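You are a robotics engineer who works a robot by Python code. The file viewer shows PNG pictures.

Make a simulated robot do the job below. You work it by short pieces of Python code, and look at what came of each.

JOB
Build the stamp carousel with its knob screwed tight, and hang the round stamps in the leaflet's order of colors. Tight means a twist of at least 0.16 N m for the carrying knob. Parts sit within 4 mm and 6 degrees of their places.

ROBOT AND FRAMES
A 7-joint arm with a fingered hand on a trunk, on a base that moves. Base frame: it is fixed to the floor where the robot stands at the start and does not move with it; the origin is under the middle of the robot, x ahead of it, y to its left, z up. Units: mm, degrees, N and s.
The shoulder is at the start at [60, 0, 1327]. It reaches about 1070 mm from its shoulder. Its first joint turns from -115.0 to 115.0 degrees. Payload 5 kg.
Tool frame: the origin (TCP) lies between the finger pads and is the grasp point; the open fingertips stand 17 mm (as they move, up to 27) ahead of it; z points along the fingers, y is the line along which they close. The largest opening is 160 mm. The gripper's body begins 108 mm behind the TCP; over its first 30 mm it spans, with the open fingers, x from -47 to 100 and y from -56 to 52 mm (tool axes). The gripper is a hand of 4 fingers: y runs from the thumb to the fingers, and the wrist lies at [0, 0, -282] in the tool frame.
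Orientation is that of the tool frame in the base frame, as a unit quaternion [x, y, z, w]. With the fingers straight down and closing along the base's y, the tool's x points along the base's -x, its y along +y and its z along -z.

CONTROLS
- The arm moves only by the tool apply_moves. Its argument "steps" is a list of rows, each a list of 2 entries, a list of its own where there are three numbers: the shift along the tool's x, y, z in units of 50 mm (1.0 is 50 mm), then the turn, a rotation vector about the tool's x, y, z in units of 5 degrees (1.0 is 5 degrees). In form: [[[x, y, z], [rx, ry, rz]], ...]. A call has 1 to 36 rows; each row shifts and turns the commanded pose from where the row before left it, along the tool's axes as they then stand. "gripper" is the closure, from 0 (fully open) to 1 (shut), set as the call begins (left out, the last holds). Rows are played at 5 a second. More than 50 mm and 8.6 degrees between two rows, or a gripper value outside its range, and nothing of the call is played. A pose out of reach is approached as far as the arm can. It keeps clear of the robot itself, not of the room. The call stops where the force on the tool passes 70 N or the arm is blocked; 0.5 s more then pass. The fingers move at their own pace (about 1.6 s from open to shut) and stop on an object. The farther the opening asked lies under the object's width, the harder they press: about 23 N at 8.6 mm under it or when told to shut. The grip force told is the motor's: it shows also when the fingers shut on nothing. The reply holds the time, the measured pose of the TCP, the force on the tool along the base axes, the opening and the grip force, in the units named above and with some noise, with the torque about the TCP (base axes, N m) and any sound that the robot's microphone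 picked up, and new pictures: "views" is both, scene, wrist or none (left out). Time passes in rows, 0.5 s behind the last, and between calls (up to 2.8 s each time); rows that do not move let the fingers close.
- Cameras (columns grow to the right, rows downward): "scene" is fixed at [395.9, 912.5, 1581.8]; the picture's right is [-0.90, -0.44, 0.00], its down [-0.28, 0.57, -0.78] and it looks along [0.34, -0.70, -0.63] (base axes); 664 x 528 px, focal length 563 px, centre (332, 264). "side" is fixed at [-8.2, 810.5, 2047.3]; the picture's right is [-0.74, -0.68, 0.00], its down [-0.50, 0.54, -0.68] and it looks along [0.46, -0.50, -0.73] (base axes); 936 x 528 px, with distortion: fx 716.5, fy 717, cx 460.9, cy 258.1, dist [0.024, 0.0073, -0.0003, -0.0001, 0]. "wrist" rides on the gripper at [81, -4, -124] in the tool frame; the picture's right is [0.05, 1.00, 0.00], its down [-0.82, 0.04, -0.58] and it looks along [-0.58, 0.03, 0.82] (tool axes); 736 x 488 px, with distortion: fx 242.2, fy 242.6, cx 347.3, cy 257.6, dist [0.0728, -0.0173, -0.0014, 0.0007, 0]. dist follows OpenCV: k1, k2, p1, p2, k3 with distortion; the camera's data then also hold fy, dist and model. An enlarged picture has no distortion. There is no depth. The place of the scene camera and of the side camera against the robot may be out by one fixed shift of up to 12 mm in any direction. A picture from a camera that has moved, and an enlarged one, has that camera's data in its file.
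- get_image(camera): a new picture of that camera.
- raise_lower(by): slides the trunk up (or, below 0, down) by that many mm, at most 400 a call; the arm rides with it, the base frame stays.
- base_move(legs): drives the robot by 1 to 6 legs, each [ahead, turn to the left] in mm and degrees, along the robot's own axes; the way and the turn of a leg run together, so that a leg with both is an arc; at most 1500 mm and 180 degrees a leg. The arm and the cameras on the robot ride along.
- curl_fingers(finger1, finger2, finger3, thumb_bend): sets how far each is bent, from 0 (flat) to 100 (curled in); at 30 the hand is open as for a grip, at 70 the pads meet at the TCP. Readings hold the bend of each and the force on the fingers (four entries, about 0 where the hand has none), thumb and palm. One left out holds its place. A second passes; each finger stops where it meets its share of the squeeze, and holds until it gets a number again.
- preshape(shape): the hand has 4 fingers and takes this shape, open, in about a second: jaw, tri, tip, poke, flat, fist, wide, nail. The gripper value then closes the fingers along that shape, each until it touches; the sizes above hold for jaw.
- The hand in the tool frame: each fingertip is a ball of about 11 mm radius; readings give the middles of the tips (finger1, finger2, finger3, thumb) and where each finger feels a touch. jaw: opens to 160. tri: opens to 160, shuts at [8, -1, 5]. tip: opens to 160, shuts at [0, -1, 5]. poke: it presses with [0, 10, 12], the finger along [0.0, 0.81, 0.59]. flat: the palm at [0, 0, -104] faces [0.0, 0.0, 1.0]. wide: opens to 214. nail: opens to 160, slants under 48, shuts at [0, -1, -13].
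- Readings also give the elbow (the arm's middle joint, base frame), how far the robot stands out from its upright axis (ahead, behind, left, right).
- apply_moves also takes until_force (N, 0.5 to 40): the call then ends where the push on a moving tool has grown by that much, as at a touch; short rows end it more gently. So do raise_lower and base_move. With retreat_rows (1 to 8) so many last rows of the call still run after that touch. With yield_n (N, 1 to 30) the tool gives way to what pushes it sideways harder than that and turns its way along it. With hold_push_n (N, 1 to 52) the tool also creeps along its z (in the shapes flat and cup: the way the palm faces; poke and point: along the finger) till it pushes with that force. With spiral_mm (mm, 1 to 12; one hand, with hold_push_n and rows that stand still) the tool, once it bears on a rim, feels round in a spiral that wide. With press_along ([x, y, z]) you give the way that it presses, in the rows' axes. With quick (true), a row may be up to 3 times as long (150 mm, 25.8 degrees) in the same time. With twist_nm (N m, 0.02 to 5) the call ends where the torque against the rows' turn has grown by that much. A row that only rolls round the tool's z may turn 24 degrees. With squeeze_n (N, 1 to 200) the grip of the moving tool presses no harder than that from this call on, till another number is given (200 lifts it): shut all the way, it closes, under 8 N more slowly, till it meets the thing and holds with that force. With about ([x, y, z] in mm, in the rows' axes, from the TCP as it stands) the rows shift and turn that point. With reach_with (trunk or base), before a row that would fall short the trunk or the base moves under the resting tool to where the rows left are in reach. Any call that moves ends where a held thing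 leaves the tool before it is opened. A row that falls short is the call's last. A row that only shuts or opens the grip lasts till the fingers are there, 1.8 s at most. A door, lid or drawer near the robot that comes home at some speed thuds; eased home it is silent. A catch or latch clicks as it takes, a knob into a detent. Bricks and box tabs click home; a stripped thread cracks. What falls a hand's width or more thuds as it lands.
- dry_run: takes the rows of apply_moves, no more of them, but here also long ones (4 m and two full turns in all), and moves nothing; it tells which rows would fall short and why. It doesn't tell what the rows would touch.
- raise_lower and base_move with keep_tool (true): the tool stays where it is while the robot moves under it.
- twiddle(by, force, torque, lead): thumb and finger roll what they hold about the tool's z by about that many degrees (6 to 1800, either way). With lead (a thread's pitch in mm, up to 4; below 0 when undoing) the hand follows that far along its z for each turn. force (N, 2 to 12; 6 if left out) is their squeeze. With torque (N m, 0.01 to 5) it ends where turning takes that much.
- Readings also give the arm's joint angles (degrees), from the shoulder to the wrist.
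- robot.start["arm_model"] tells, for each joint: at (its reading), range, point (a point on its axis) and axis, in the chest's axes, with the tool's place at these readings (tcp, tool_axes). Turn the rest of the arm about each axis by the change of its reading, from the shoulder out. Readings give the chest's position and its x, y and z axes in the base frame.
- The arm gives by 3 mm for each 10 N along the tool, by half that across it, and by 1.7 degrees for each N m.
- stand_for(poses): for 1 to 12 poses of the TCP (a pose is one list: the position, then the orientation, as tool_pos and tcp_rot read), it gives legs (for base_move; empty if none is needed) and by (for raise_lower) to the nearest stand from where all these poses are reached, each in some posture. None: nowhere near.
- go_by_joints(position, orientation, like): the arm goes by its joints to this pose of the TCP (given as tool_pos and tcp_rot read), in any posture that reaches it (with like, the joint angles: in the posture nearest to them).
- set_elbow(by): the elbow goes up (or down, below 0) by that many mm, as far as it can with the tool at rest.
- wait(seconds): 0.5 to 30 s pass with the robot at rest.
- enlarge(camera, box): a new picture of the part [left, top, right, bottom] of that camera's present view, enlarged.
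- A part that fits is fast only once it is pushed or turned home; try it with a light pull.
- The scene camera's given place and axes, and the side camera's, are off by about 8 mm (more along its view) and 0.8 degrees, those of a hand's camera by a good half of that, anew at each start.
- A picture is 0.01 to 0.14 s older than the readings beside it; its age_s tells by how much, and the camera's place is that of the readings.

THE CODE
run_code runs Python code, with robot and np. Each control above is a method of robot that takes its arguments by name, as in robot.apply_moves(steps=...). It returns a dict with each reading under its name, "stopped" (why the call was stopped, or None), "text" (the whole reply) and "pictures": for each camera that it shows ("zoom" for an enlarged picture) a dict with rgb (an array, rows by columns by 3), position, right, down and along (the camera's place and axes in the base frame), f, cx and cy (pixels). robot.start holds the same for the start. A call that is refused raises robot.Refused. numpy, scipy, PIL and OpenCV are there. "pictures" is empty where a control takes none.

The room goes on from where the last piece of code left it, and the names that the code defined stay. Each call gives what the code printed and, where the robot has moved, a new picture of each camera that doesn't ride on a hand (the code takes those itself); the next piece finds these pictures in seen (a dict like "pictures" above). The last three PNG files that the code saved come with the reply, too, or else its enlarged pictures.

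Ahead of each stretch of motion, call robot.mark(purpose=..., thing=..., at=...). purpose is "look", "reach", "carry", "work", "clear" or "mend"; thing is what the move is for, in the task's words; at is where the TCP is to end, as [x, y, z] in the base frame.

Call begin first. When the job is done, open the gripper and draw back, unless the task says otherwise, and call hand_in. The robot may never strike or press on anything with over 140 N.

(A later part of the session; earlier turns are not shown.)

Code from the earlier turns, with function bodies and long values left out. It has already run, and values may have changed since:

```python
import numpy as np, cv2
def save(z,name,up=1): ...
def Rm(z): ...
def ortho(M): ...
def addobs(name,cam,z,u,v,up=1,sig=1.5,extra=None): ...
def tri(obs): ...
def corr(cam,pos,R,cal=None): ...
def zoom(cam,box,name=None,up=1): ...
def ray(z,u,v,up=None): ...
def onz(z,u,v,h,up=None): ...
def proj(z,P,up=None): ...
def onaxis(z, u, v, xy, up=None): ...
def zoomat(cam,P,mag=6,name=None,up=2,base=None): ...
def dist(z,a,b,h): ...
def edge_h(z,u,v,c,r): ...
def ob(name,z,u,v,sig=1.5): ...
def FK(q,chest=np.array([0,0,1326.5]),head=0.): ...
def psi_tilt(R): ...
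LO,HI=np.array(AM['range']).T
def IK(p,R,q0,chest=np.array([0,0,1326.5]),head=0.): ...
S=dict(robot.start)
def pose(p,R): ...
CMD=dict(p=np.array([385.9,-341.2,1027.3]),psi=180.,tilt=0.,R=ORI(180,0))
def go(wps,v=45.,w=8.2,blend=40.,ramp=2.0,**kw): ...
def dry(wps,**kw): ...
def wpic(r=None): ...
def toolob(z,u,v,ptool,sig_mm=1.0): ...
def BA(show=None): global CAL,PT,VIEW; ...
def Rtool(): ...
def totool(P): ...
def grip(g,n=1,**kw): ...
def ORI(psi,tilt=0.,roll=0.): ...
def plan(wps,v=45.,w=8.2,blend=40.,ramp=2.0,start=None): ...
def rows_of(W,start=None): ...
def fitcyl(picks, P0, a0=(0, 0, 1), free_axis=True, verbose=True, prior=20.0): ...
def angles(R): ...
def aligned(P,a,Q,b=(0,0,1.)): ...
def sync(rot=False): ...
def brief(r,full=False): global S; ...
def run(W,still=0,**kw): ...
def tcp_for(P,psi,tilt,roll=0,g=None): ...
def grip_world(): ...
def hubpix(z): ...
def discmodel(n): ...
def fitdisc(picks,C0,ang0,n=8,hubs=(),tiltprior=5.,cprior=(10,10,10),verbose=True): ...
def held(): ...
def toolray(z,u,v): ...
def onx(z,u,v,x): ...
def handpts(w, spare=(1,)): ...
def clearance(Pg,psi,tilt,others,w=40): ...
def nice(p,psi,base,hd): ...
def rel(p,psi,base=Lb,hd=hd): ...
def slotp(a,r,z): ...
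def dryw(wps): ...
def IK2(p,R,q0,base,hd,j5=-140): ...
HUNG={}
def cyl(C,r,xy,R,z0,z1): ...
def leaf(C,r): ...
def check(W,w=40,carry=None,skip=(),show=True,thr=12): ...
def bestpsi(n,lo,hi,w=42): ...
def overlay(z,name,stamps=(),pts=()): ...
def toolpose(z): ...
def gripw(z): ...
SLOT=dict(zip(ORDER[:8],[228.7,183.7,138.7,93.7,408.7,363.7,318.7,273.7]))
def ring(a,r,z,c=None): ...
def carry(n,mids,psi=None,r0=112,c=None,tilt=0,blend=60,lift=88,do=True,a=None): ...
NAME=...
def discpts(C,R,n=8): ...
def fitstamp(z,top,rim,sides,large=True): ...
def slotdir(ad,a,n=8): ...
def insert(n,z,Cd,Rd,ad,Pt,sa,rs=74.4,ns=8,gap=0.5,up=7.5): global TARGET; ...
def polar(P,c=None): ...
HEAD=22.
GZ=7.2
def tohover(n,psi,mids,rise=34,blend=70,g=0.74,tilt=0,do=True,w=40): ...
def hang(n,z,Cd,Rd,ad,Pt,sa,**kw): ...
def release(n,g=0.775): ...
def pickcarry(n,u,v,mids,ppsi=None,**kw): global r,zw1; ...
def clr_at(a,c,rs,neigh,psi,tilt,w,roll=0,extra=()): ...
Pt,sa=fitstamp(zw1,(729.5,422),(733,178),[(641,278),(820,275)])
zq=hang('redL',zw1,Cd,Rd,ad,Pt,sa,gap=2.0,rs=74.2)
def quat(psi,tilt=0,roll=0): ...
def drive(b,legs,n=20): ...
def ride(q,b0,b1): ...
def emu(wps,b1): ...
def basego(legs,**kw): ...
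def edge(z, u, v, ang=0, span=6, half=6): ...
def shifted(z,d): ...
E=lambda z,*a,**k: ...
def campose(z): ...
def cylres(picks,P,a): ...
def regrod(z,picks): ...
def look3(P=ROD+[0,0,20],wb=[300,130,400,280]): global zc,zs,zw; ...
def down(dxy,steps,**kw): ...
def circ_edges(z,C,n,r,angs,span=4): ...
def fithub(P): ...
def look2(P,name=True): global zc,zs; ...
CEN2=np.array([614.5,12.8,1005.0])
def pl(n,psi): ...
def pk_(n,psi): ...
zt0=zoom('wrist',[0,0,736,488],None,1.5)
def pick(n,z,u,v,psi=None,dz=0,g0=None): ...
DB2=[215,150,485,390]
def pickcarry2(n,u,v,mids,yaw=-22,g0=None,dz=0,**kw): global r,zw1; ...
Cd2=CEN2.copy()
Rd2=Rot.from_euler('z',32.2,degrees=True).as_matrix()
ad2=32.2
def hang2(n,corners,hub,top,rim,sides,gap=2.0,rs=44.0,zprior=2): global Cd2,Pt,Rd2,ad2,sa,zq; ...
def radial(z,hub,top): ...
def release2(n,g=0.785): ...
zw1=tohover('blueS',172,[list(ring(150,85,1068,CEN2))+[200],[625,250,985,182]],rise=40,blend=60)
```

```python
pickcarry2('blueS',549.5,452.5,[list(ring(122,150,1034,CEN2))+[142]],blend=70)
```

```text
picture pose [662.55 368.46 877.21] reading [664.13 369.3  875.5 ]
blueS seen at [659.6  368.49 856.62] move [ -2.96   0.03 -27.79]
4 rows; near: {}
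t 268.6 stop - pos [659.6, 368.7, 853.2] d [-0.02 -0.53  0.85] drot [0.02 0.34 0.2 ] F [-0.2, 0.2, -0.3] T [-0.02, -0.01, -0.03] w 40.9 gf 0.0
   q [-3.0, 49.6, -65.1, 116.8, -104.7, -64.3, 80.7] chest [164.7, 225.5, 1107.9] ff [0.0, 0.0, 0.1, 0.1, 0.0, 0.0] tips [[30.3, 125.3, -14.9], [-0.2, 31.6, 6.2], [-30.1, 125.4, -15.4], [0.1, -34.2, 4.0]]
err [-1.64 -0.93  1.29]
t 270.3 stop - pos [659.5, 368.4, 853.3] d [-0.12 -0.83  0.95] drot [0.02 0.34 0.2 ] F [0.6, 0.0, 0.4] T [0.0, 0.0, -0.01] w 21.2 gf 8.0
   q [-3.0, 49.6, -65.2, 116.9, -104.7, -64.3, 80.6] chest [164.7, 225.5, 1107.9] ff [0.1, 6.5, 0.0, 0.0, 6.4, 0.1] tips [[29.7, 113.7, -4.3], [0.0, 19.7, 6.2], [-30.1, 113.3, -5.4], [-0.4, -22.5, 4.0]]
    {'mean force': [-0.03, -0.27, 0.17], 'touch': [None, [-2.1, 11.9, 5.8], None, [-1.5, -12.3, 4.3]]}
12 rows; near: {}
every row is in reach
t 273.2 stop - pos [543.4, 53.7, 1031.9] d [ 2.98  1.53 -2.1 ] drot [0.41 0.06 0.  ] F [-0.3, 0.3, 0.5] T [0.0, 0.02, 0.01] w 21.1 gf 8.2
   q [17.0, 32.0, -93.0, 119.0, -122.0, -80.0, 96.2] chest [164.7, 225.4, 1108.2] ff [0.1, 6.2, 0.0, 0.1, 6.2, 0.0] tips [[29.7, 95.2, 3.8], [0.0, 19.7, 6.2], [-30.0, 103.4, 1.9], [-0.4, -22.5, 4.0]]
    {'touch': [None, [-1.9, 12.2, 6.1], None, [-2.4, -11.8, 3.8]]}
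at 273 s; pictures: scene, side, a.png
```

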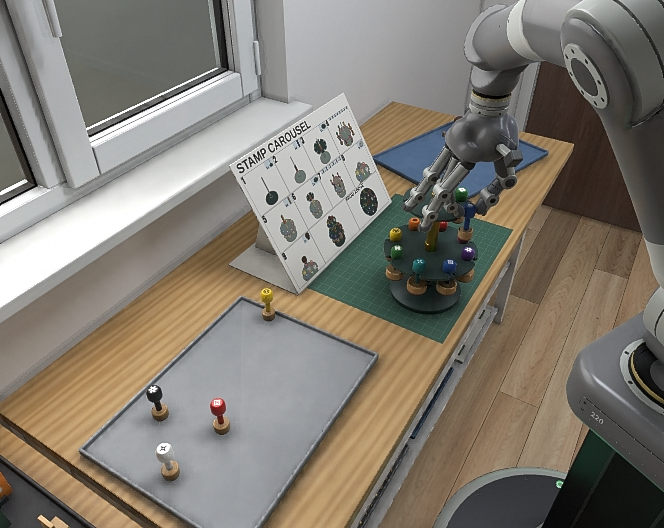

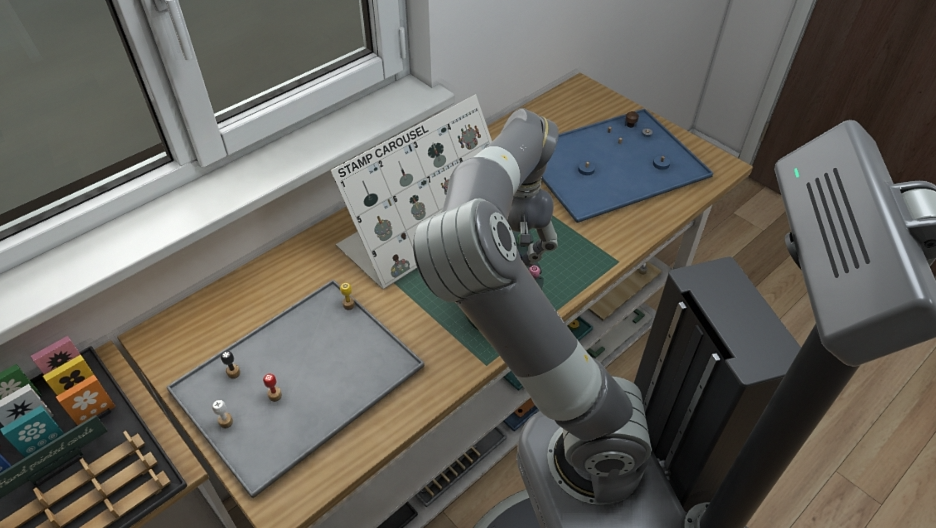

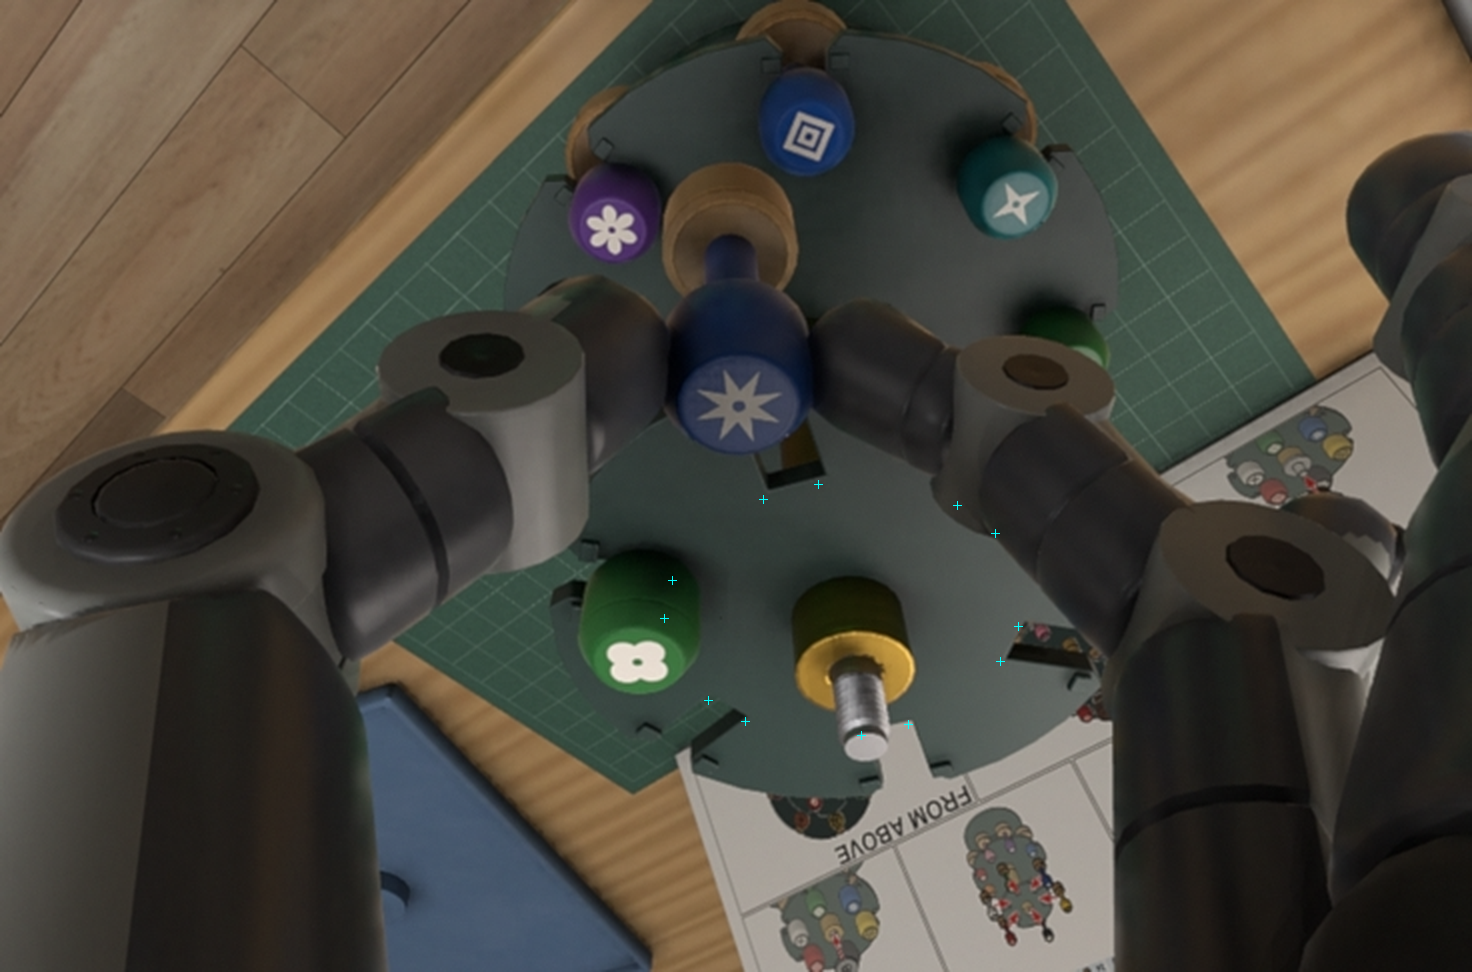

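```python
hang2('blueS',[(768,490),(827,475),(1025,622),(1005,658),(912,720),(747,717)],(855.5,669),(739,406),(730,162),[(662,245),(799,242)],gap=1.5,rs=44.2)
```

```text
C [ 611.82   14.12 1005.99] ang 31.74 normal lean [-0.12  0.4 ] idx [5, 4, 1, 0, 11, 9] maxres [0.37 0.27 0.16 0.18 0.19 0.2  0.51]
stamp top [ 542.91   51.98 1037.51] lean [0.65 0.59] res [-0.03  0.1   0.11]
6 rows; near: {('hand', 'disc1'): (4.1, 5)}
t 275.5 stop - pos [573.9, 35.1, 1026.1] d [ 3.22 -0.39  0.35] drot [0.3  0.11 0.  ] F [-0.8, 0.0, -0.2] T [-0.01, 0.03, 0.0] w 21.1 gf 8.4
   q [25.2, 34.2, -85.5, 113.8, -119.6, -80.8, 96.6] chest [164.7, 225.3, 1108.2] ff [0.0, 6.3, 0.0, 0.0, 6.3, 0.1] tips [[29.7, 95.2, 3.8], [0.0, 19.7, 6.2], [-30.0, 103.4, 1.9], [-0.4, -22.5, 4.0]]
    {'touch': [None, [-2.1, 12.6, 6.5], None, [-2.2, -11.1, 3.9]]}
err [ 1.61 -1.12 -0.46] radial -1.94530417834891
at 275 s; pictures: scene, side, b.png
```

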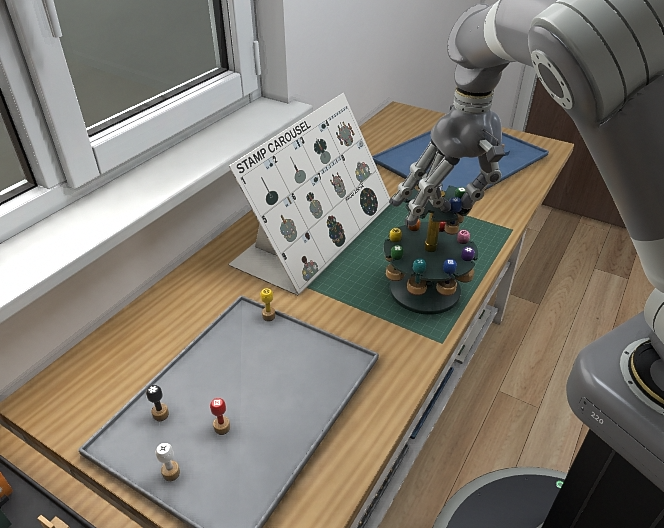

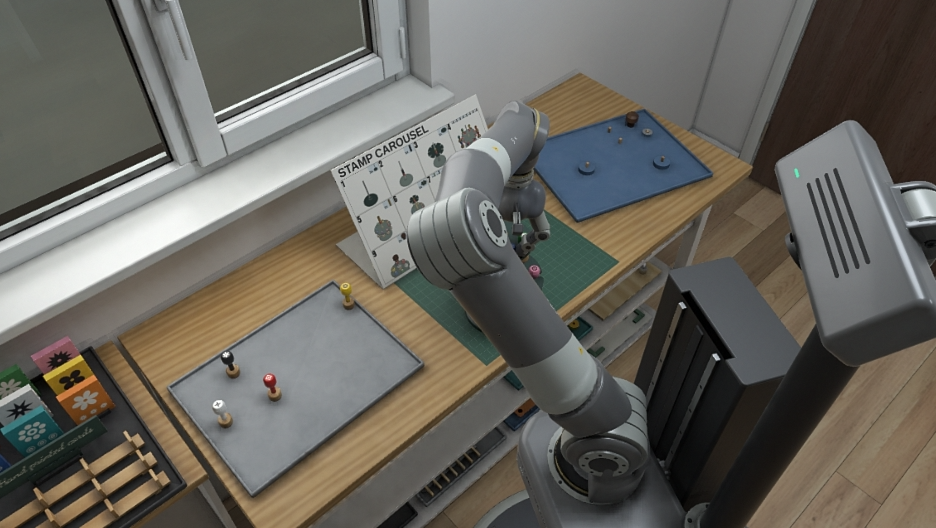

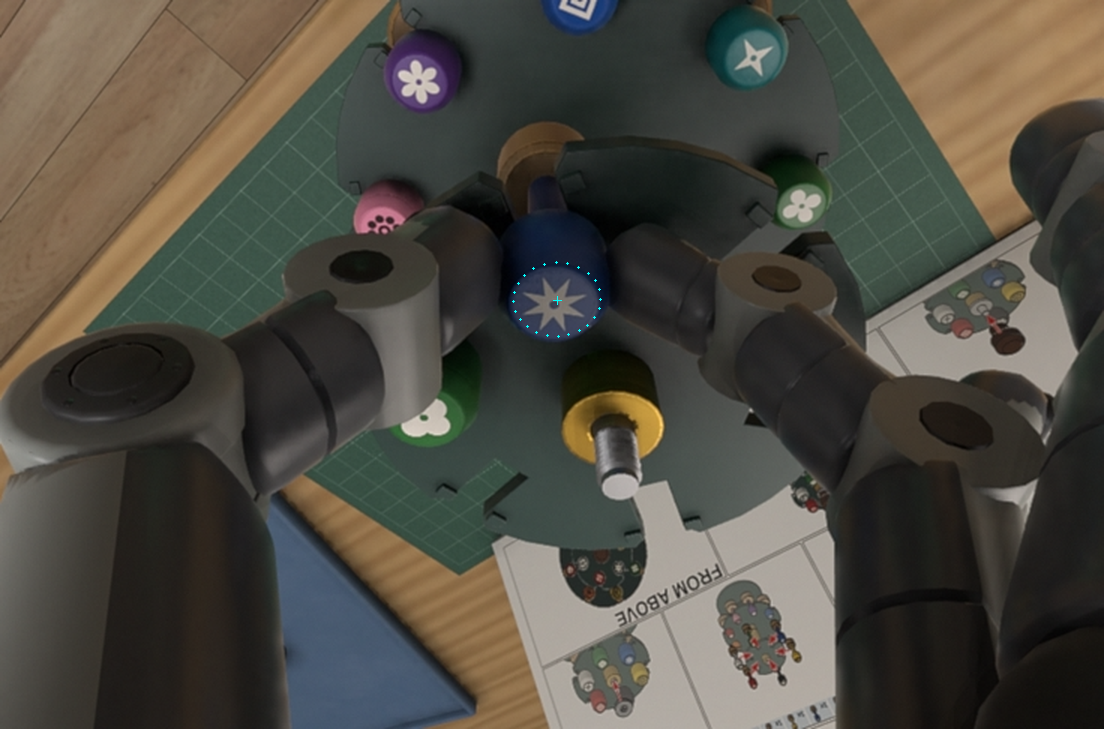

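```python
if 41<radial(zq,(612.5,426),(554.5,304.5))<46.5:
    release2('blueS')
    zw1=tohover('yellowS',104,[[690,150,1050,118]],rise=42,blend=70)
```

```text
radius 42.1 angle 152.8 hub [ 611.17   14.92 1020.8 ]
t 277.0 stop - pos [573.9, 35.2, 1026.1] d [ 3.22 -0.29  0.35] drot [0.3  0.11 0.  ] F [0.1, 0.4, -0.3] T [0.02, 0.01, 0.0] w 34.7 gf 0.2
   q [25.2, 34.2, -85.5, 113.8, -119.6, -80.8, 96.6] chest [164.7, 225.4, 1108.2] ff [0.1, 0.0, 0.0, 0.1, 0.0, 0.1] tips [[30.4, 123.2, -14.0], [-0.2, 26.6, 6.4], [-30.0, 120.0, -10.0], [1.1, -30.1, 4.1]]
    {'mean force': [-0.42, 0.1, -0.08]}
13 rows; near: {('hand', 'disc1'): (6.7, 0), ('hand', 'blueS'): (5.6, 0)}
every row is in reach
t 280.2 stop - pos [864.3, 238.3, 882.2] d [ 1.42 -0.09  2.04] drot [ 0.09 -0.07  0.13] F [-0.4, 0.4, 0.1] T [0.02, -0.03, 0.03] w 42.5 gf 0.0
   q [30.9, 64.1, -60.8, 73.5, -99.3, -86.4, 158.3] chest [164.2, 223.8, 1105.9] ff [0.0, 0.0, 0.1, 0.0, 0.0, 0.0] tips [[30.6, 121.9, -11.7], [-0.3, 30.8, 5.9], [-30.1, 125.0, -15.1], [0.3, -34.1, 3.7]]
yellowS expected at [546.4  466.87]
at 280 s; pictures: scene, side, c.png, a.png
```

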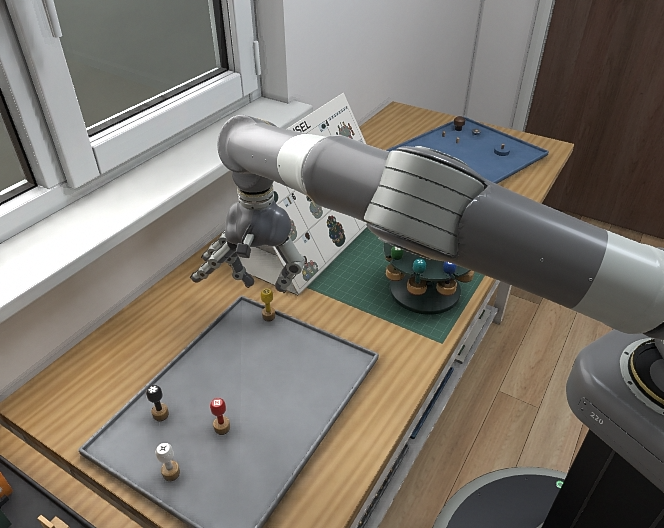

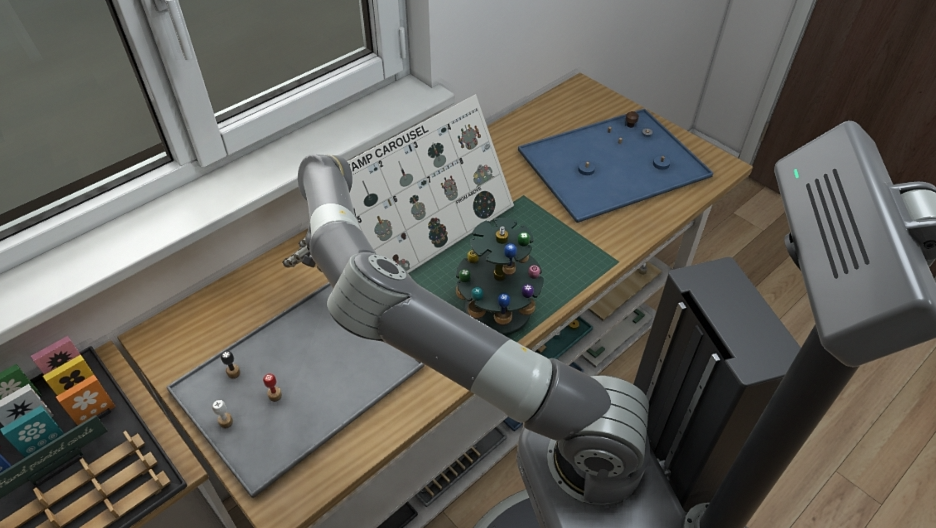

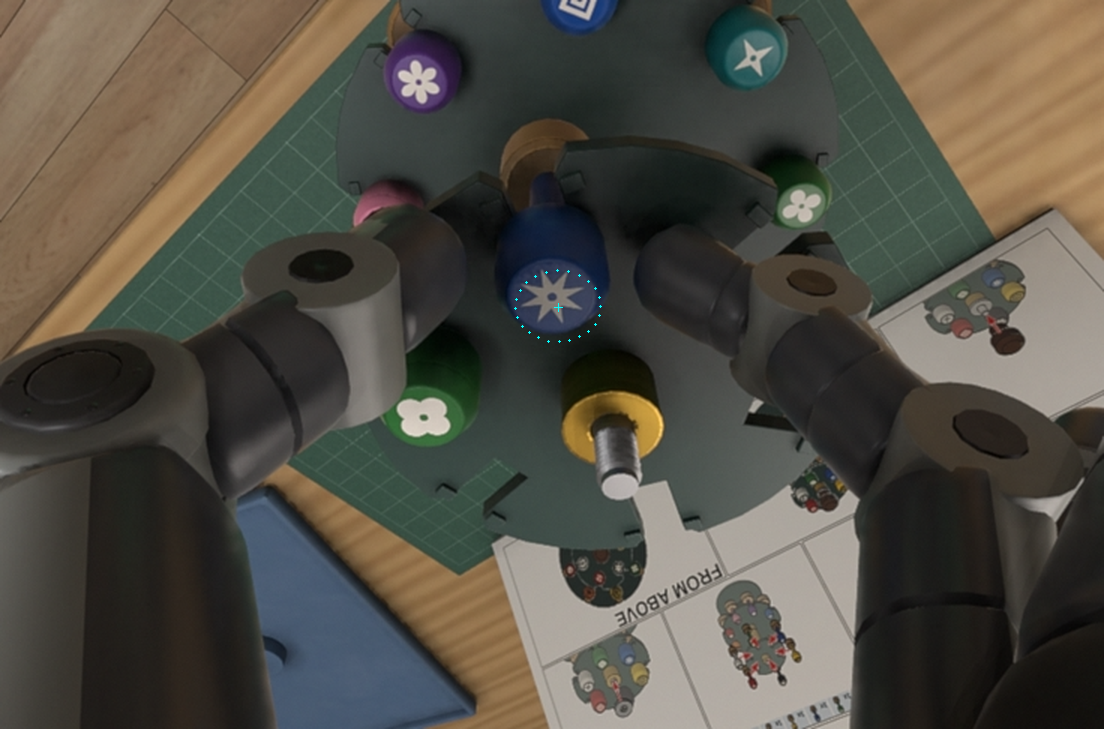

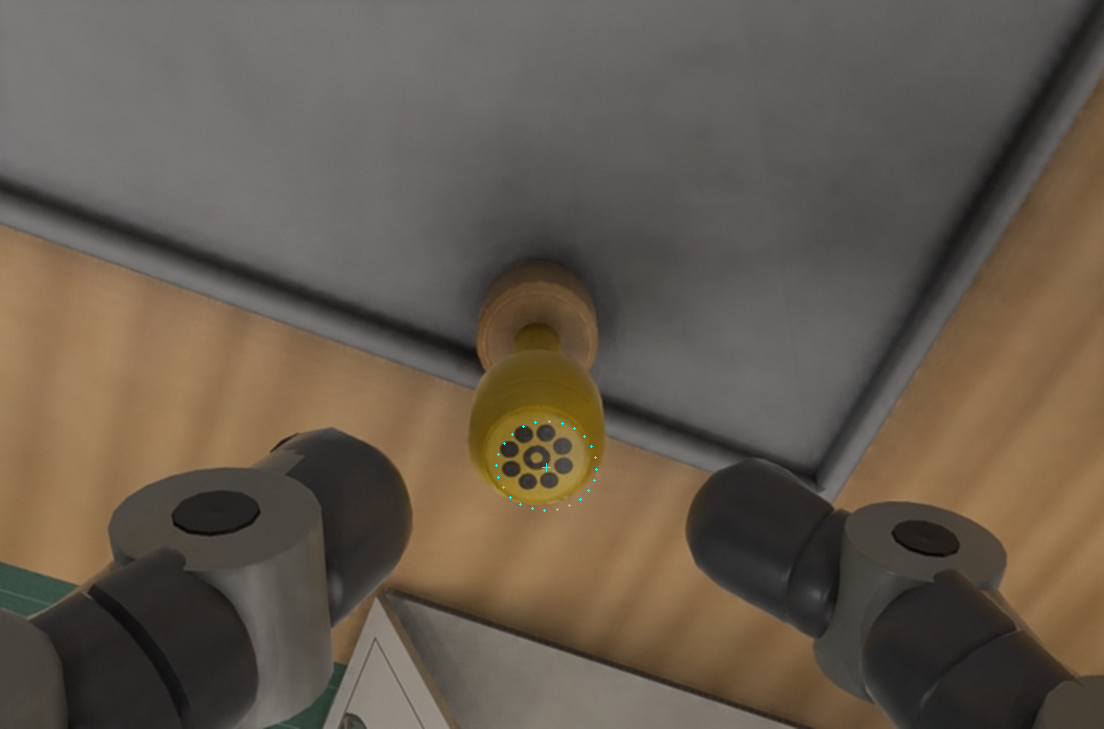

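```python
print(S["joints allow a turn about the tool's z of"], LO,HI)
pickcarry2('yellowS',536.5,457.5,[[680,165,1030,88]],yaw=-19,blend=70)
```

```text
[10.0, -340.0] [-112.  -18. -147.    2. -164. -164. -172.] [112. 155. 147. 147. 164. 164. 172.]
picture pose [862.98 239.45 878.83] reading [864.01 238.23 878.  ]
yellowS seen at [860.32 239.96 856.86] move [ -2.66   0.51 -29.17]
4 rows; near: {}
t 281.4 stop - pos [862.4, 240.0, 850.7] d [ 2.18  1.1  -0.29] drot [ 0.09 -0.07  0.13] F [0.1, 0.6, 0.0] T [0.0, 0.0, -0.02] w 42.5 gf 0.0
   q [30.7, 66.3, -60.0, 74.6, -98.5, -83.5, 156.2] chest [164.3, 223.9, 1105.9] ff [0.1, 0.0, 0.1, 0.0, 0.0, 0.0] tips [[30.6, 121.9, -11.7], [-0.3, 30.8, 5.9], [-30.1, 125.0, -15.1], [0.3, -34.1, 3.7]]
err [ 0.76  1.19 -2.33]
t 283.3 stop - pos [862.5, 239.8, 851.0] d [2.28 0.9  0.01] drot [0.   0.   0.13] F [-0.4, 0.0, -0.5] T [0.0, 0.01, -0.01] w 20.6 gf 8.3
   q [30.7, 66.3, -60.1, 74.6, -98.5, -83.5, 156.2] chest [164.3, 223.8, 1105.9] ff [0.1, 6.2, 0.0, 0.1, 6.3, 0.1] tips [[29.7, 110.3, -4.3], [0.7, 18.9, 5.9], [-29.8, 111.3, -4.0], [-0.1, -22.5, 4.8]]
    {'mean force': [0.15, 0.1, 0.08], 'touch': [None, [1.6, 11.0, 5.5], None, [-1.2, -13.1, 3.9]]}
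11 rows; near: {}
every row is in reach
t 286.1 stop - pos [613.2, 96.7, 1032.8] d [ 1.64  0.05 -1.2 ] drot [ 0.32 -0.05 -0.03] F [-0.1, 0.2, -0.2] T [-0.01, -0.01, 0.03] w 20.7 gf 7.7
   q [16.2, 40.5, -89.8, 112.0, -111.5, -87.6, 161.1] chest [164.1, 223.9, 1105.9] ff [0.0, 6.1, 0.0, 0.1, 6.1, 0.1] tips [[30.2, 98.9, 3.2], [0.7, 18.9, 5.9], [-29.7, 98.1, 4.0], [-0.1, -22.5, 4.8]]
    {'touch': [None, [-0.7, 11.0, 5.4], None, [-0.8, -13.0, 3.3]]}
at 286 s; pictures: scene, side, a.png
```

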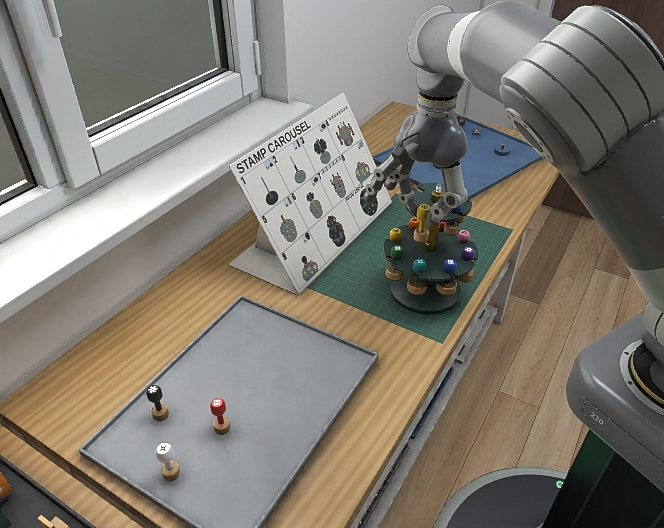

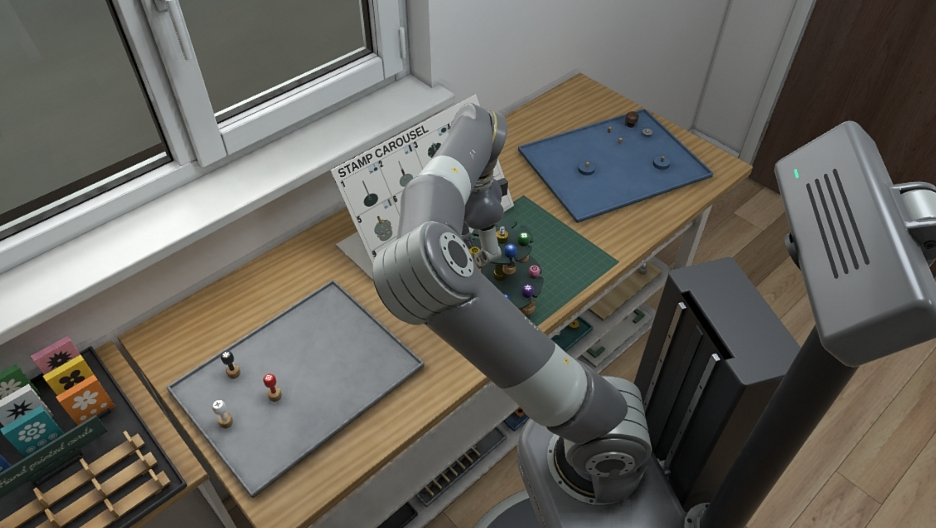

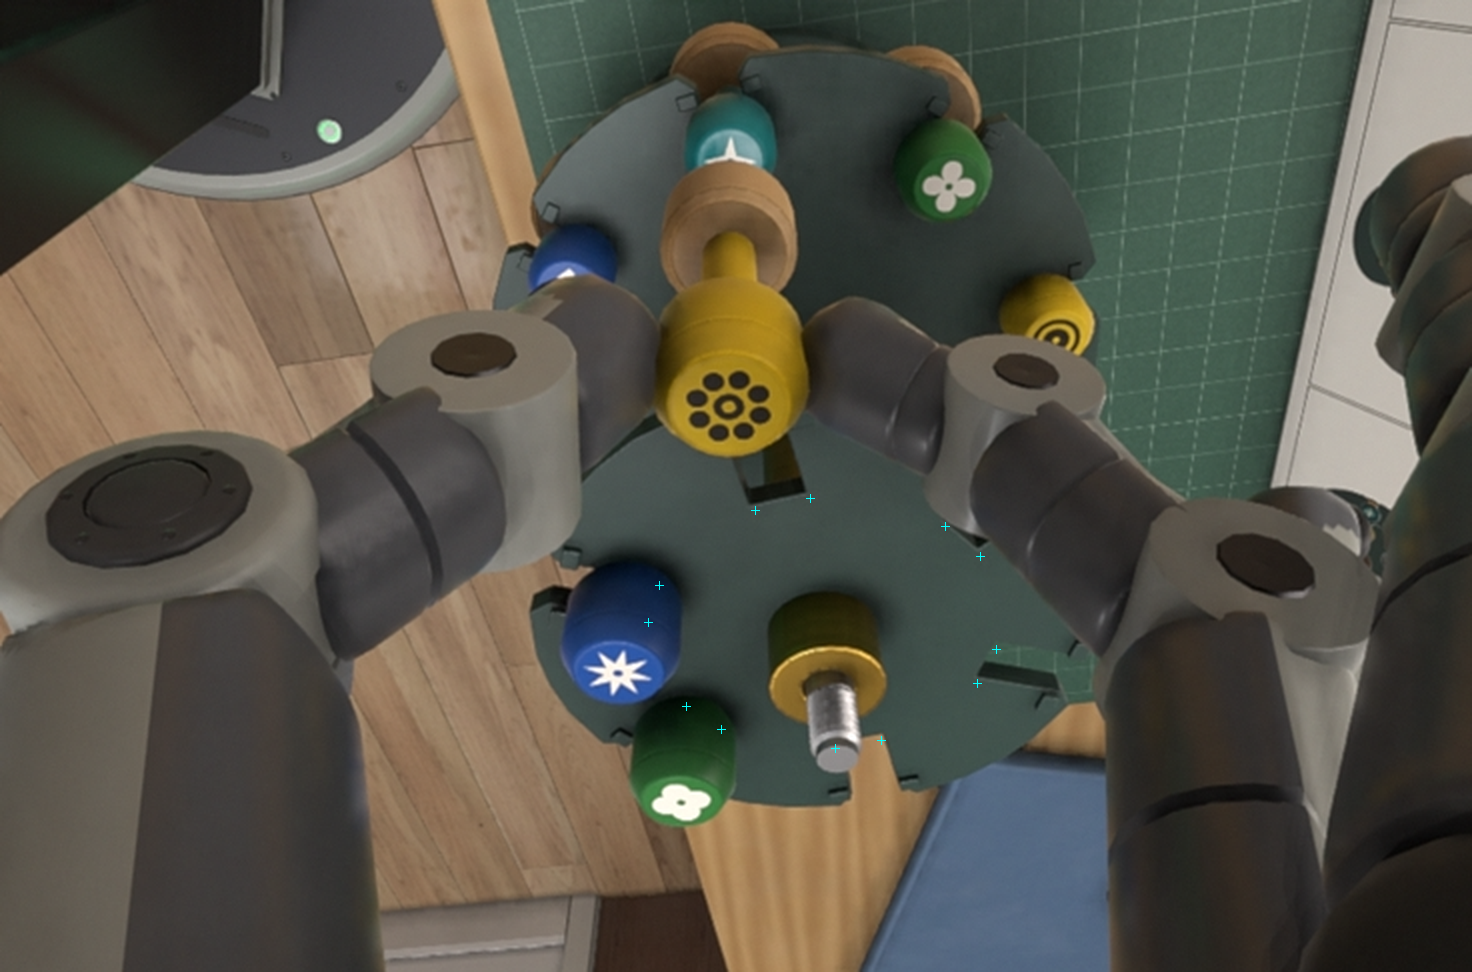

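```python
hang2('yellowS',[(749,505),(806,491),(979,548),(997,642),(975,677),(881,734)],(827.5,685),(729,407),(730,160),[(660,243),(798,240)],gap=1.0,rs=43.7)
```

```text
C [ 611.72   16.53 1006.45] ang 32.3 normal lean [-0.29 -0.07] idx [3, 2, 0, 11, 10, 9] maxres [0.26 0.07 0.23 0.23 0.35 0.05 0.24]
stamp top [ 610.77   97.68 1037.78] lean [-0.25 -0.47] res [-0.05  0.2   0.2 ]
6 rows; near: {('hand', 'disc1'): (4.0, 5)}
t 288.3 stop - pos [612.6, 59.2, 1026.8] d [1.94 0.24 1.08] drot [ 0.34  0.11 -0.03] F [0.3, -1.6, 0.2] T [0.02, 0.0, -0.01] w 20.7 gf 8.2
   q [23.9, 41.4, -86.4, 109.8, -110.8, -87.3, 157.0] chest [164.3, 223.7, 1105.9] ff [0.0, 6.1, 0.1, 0.1, 6.1, 0.1] tips [[30.2, 98.9, 3.2], [0.7, 18.9, 5.9], [-29.7, 98.1, 4.0], [-0.1, -22.5, 4.8]]
    {'touch': [None, [0.3, 11.3, 5.2], None, [-1.5, -12.5, 4.5]]}
err [ 0.99 -1.84  0.01] radial -1.8773219972037158
at 288 s; pictures: scene, side, b.png
```

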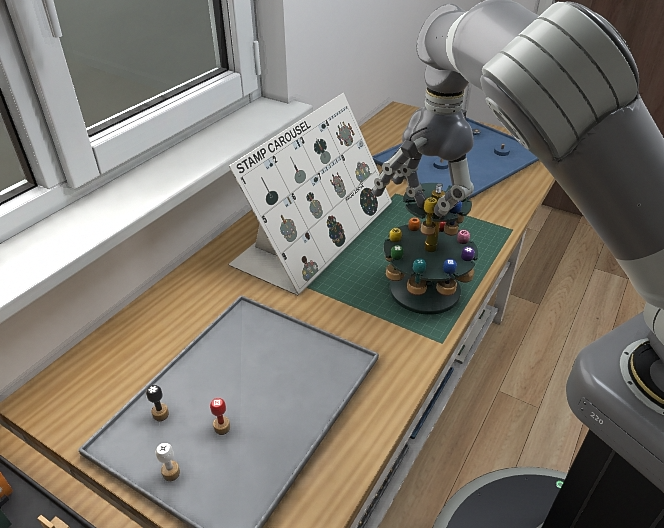

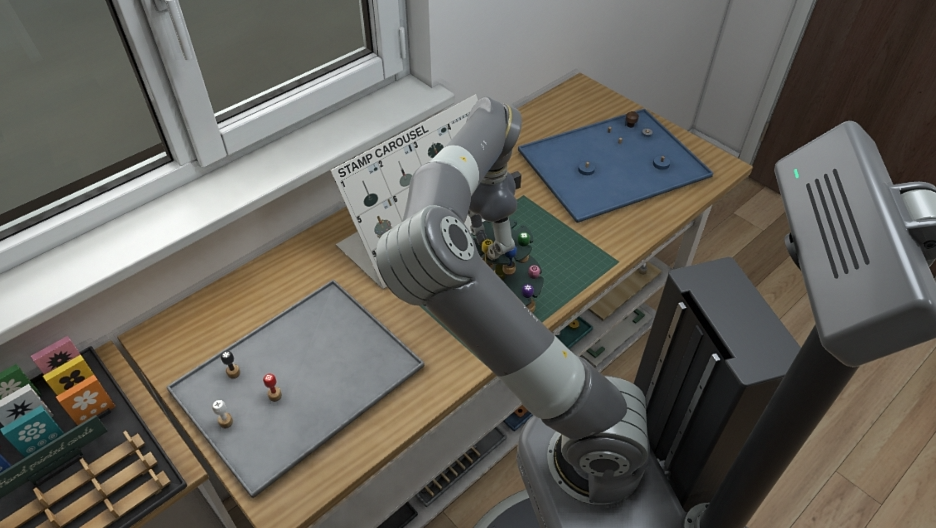

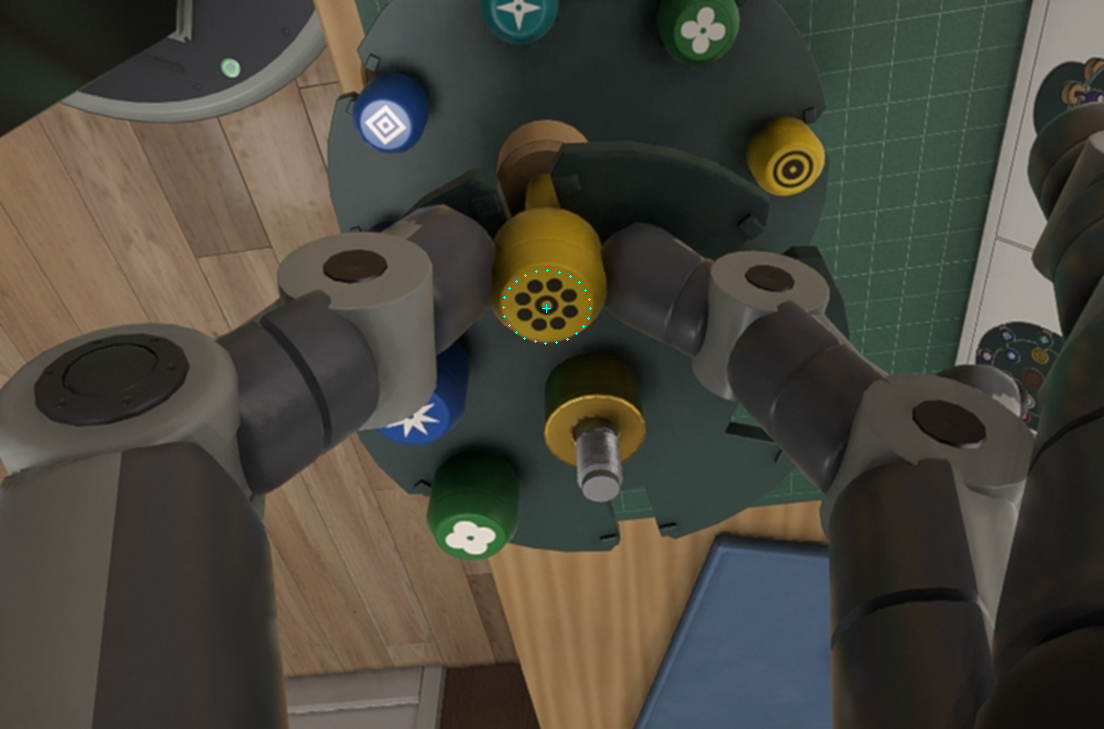

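```python
radial(zq,(595,429),(546,305.5))
za=zoom('side',[0,310,280,470],'a.png',1.4)
print([onz(zt0,*p,795).round() for p in [(98,247),(465,375),(303,262)]])
q=PT['black']+ORI(178)@np.array([30,136,0]); q2=PT['black']+ORI(178)@np.array([-30,136,0]); print(q,q2)
overlay(zt0,'b.png',pts=[q,q2,q-[0,0,60],q2-[0,0,60]]); overlay(za,'a.png',pts=[q,q2,q-[0,0,60],q2-[0,0,60]])
```

```text
radius 41.7 angle 92.3 hub [ 611.51   18.39 1020.71]
[array([1171.,  681.,  795.]), array([765., 715., 795.]), array([966., 628., 795.])]
[875.26 656.18 855.95] [935.23 654.08 855.95]
at 288 s; pictures: b.png, a.png
```

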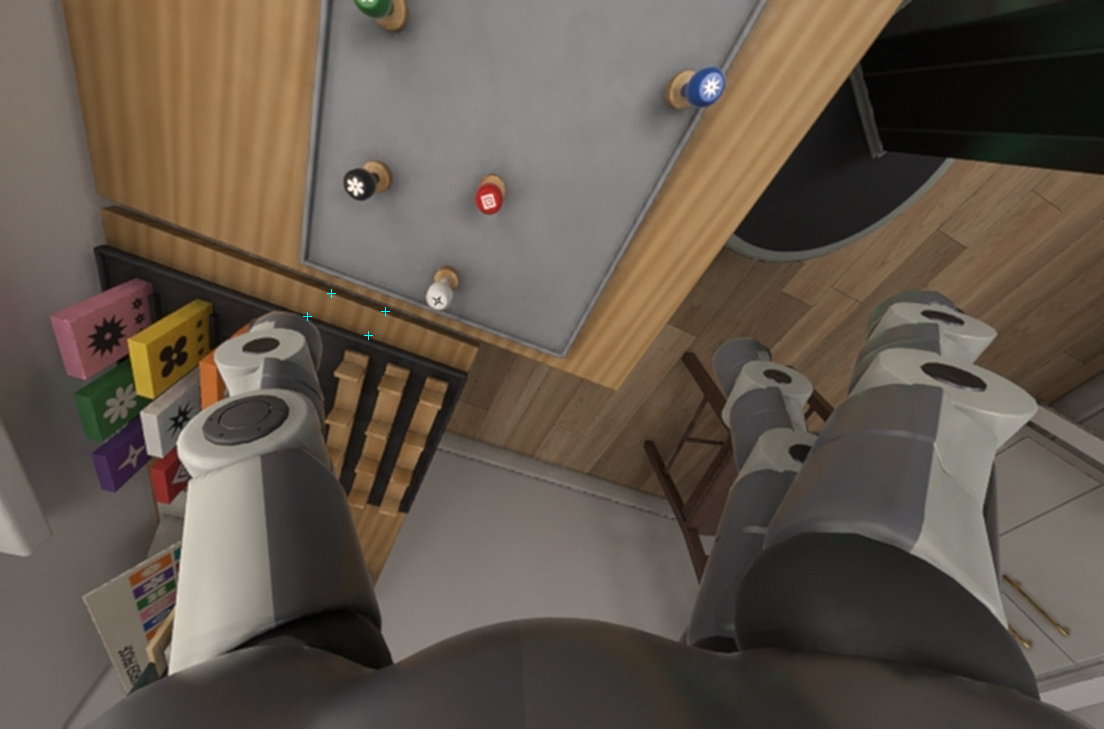

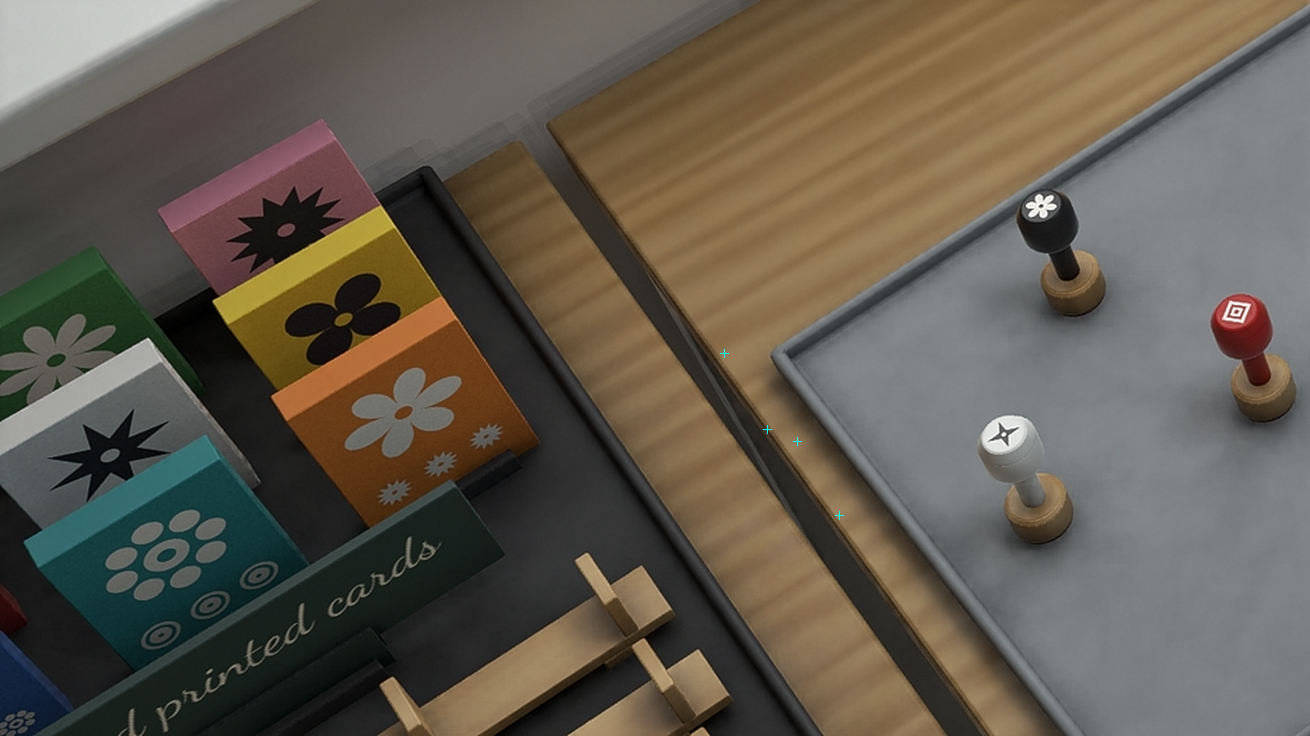

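```python
release2('yellowS')
zw1=tohover('black',178,[[680,190,1055,105]],rise=42,blend=70)
```

```text
t 289.8 stop - pos [612.4, 59.2, 1027.0] d [1.74 0.24 1.28] drot [ 0.32 -0.05  0.13] F [-0.6, -0.3, 0.9] T [0.03, -0.03, 0.0] w 34.4 gf 0.0
   q [23.8, 41.4, -86.5, 109.8, -110.8, -87.2, 157.0] chest [164.2, 223.8, 1105.9] ff [0.0, 0.1, 0.0, 0.0, 0.0, 0.0] tips [[29.9, 119.2, -10.6], [-0.4, 27.2, 5.9], [-29.8, 120.3, -10.0], [-0.2, -30.2, 4.0]]
    {'mean force': [-0.2, -0.15, 0.09]}
17 rows; near: {('hand', 'disc1'): (6.7, 0), ('hand', 'yellowS'): (4.8, 0)}
every row is in reach
t 293.7 stop - pos [901.9, 521.1, 882.4] d [1.39 1.59 2.25] drot [0.23 0.11 0.17] F [0.4, 0.1, 1.1] T [-0.01, -0.01, 0.03] w 41.1 gf 0.0
   q [23.1, 70.4, -50.2, 45.3, -103.7, -94.5, 122.8] chest [164.1, 223.8, 1106.2] ff [0.0, 0.0, 0.0, 0.0, 0.0, 0.0] tips [[30.1, 122.5, -13.2], [0.3, 31.4, 6.1], [-29.9, 124.4, -15.0], [0.2, -33.7, 3.6]]
black expected at [546.9  466.62]
at 294 s; pictures: scene, side, c.png, a.png
```

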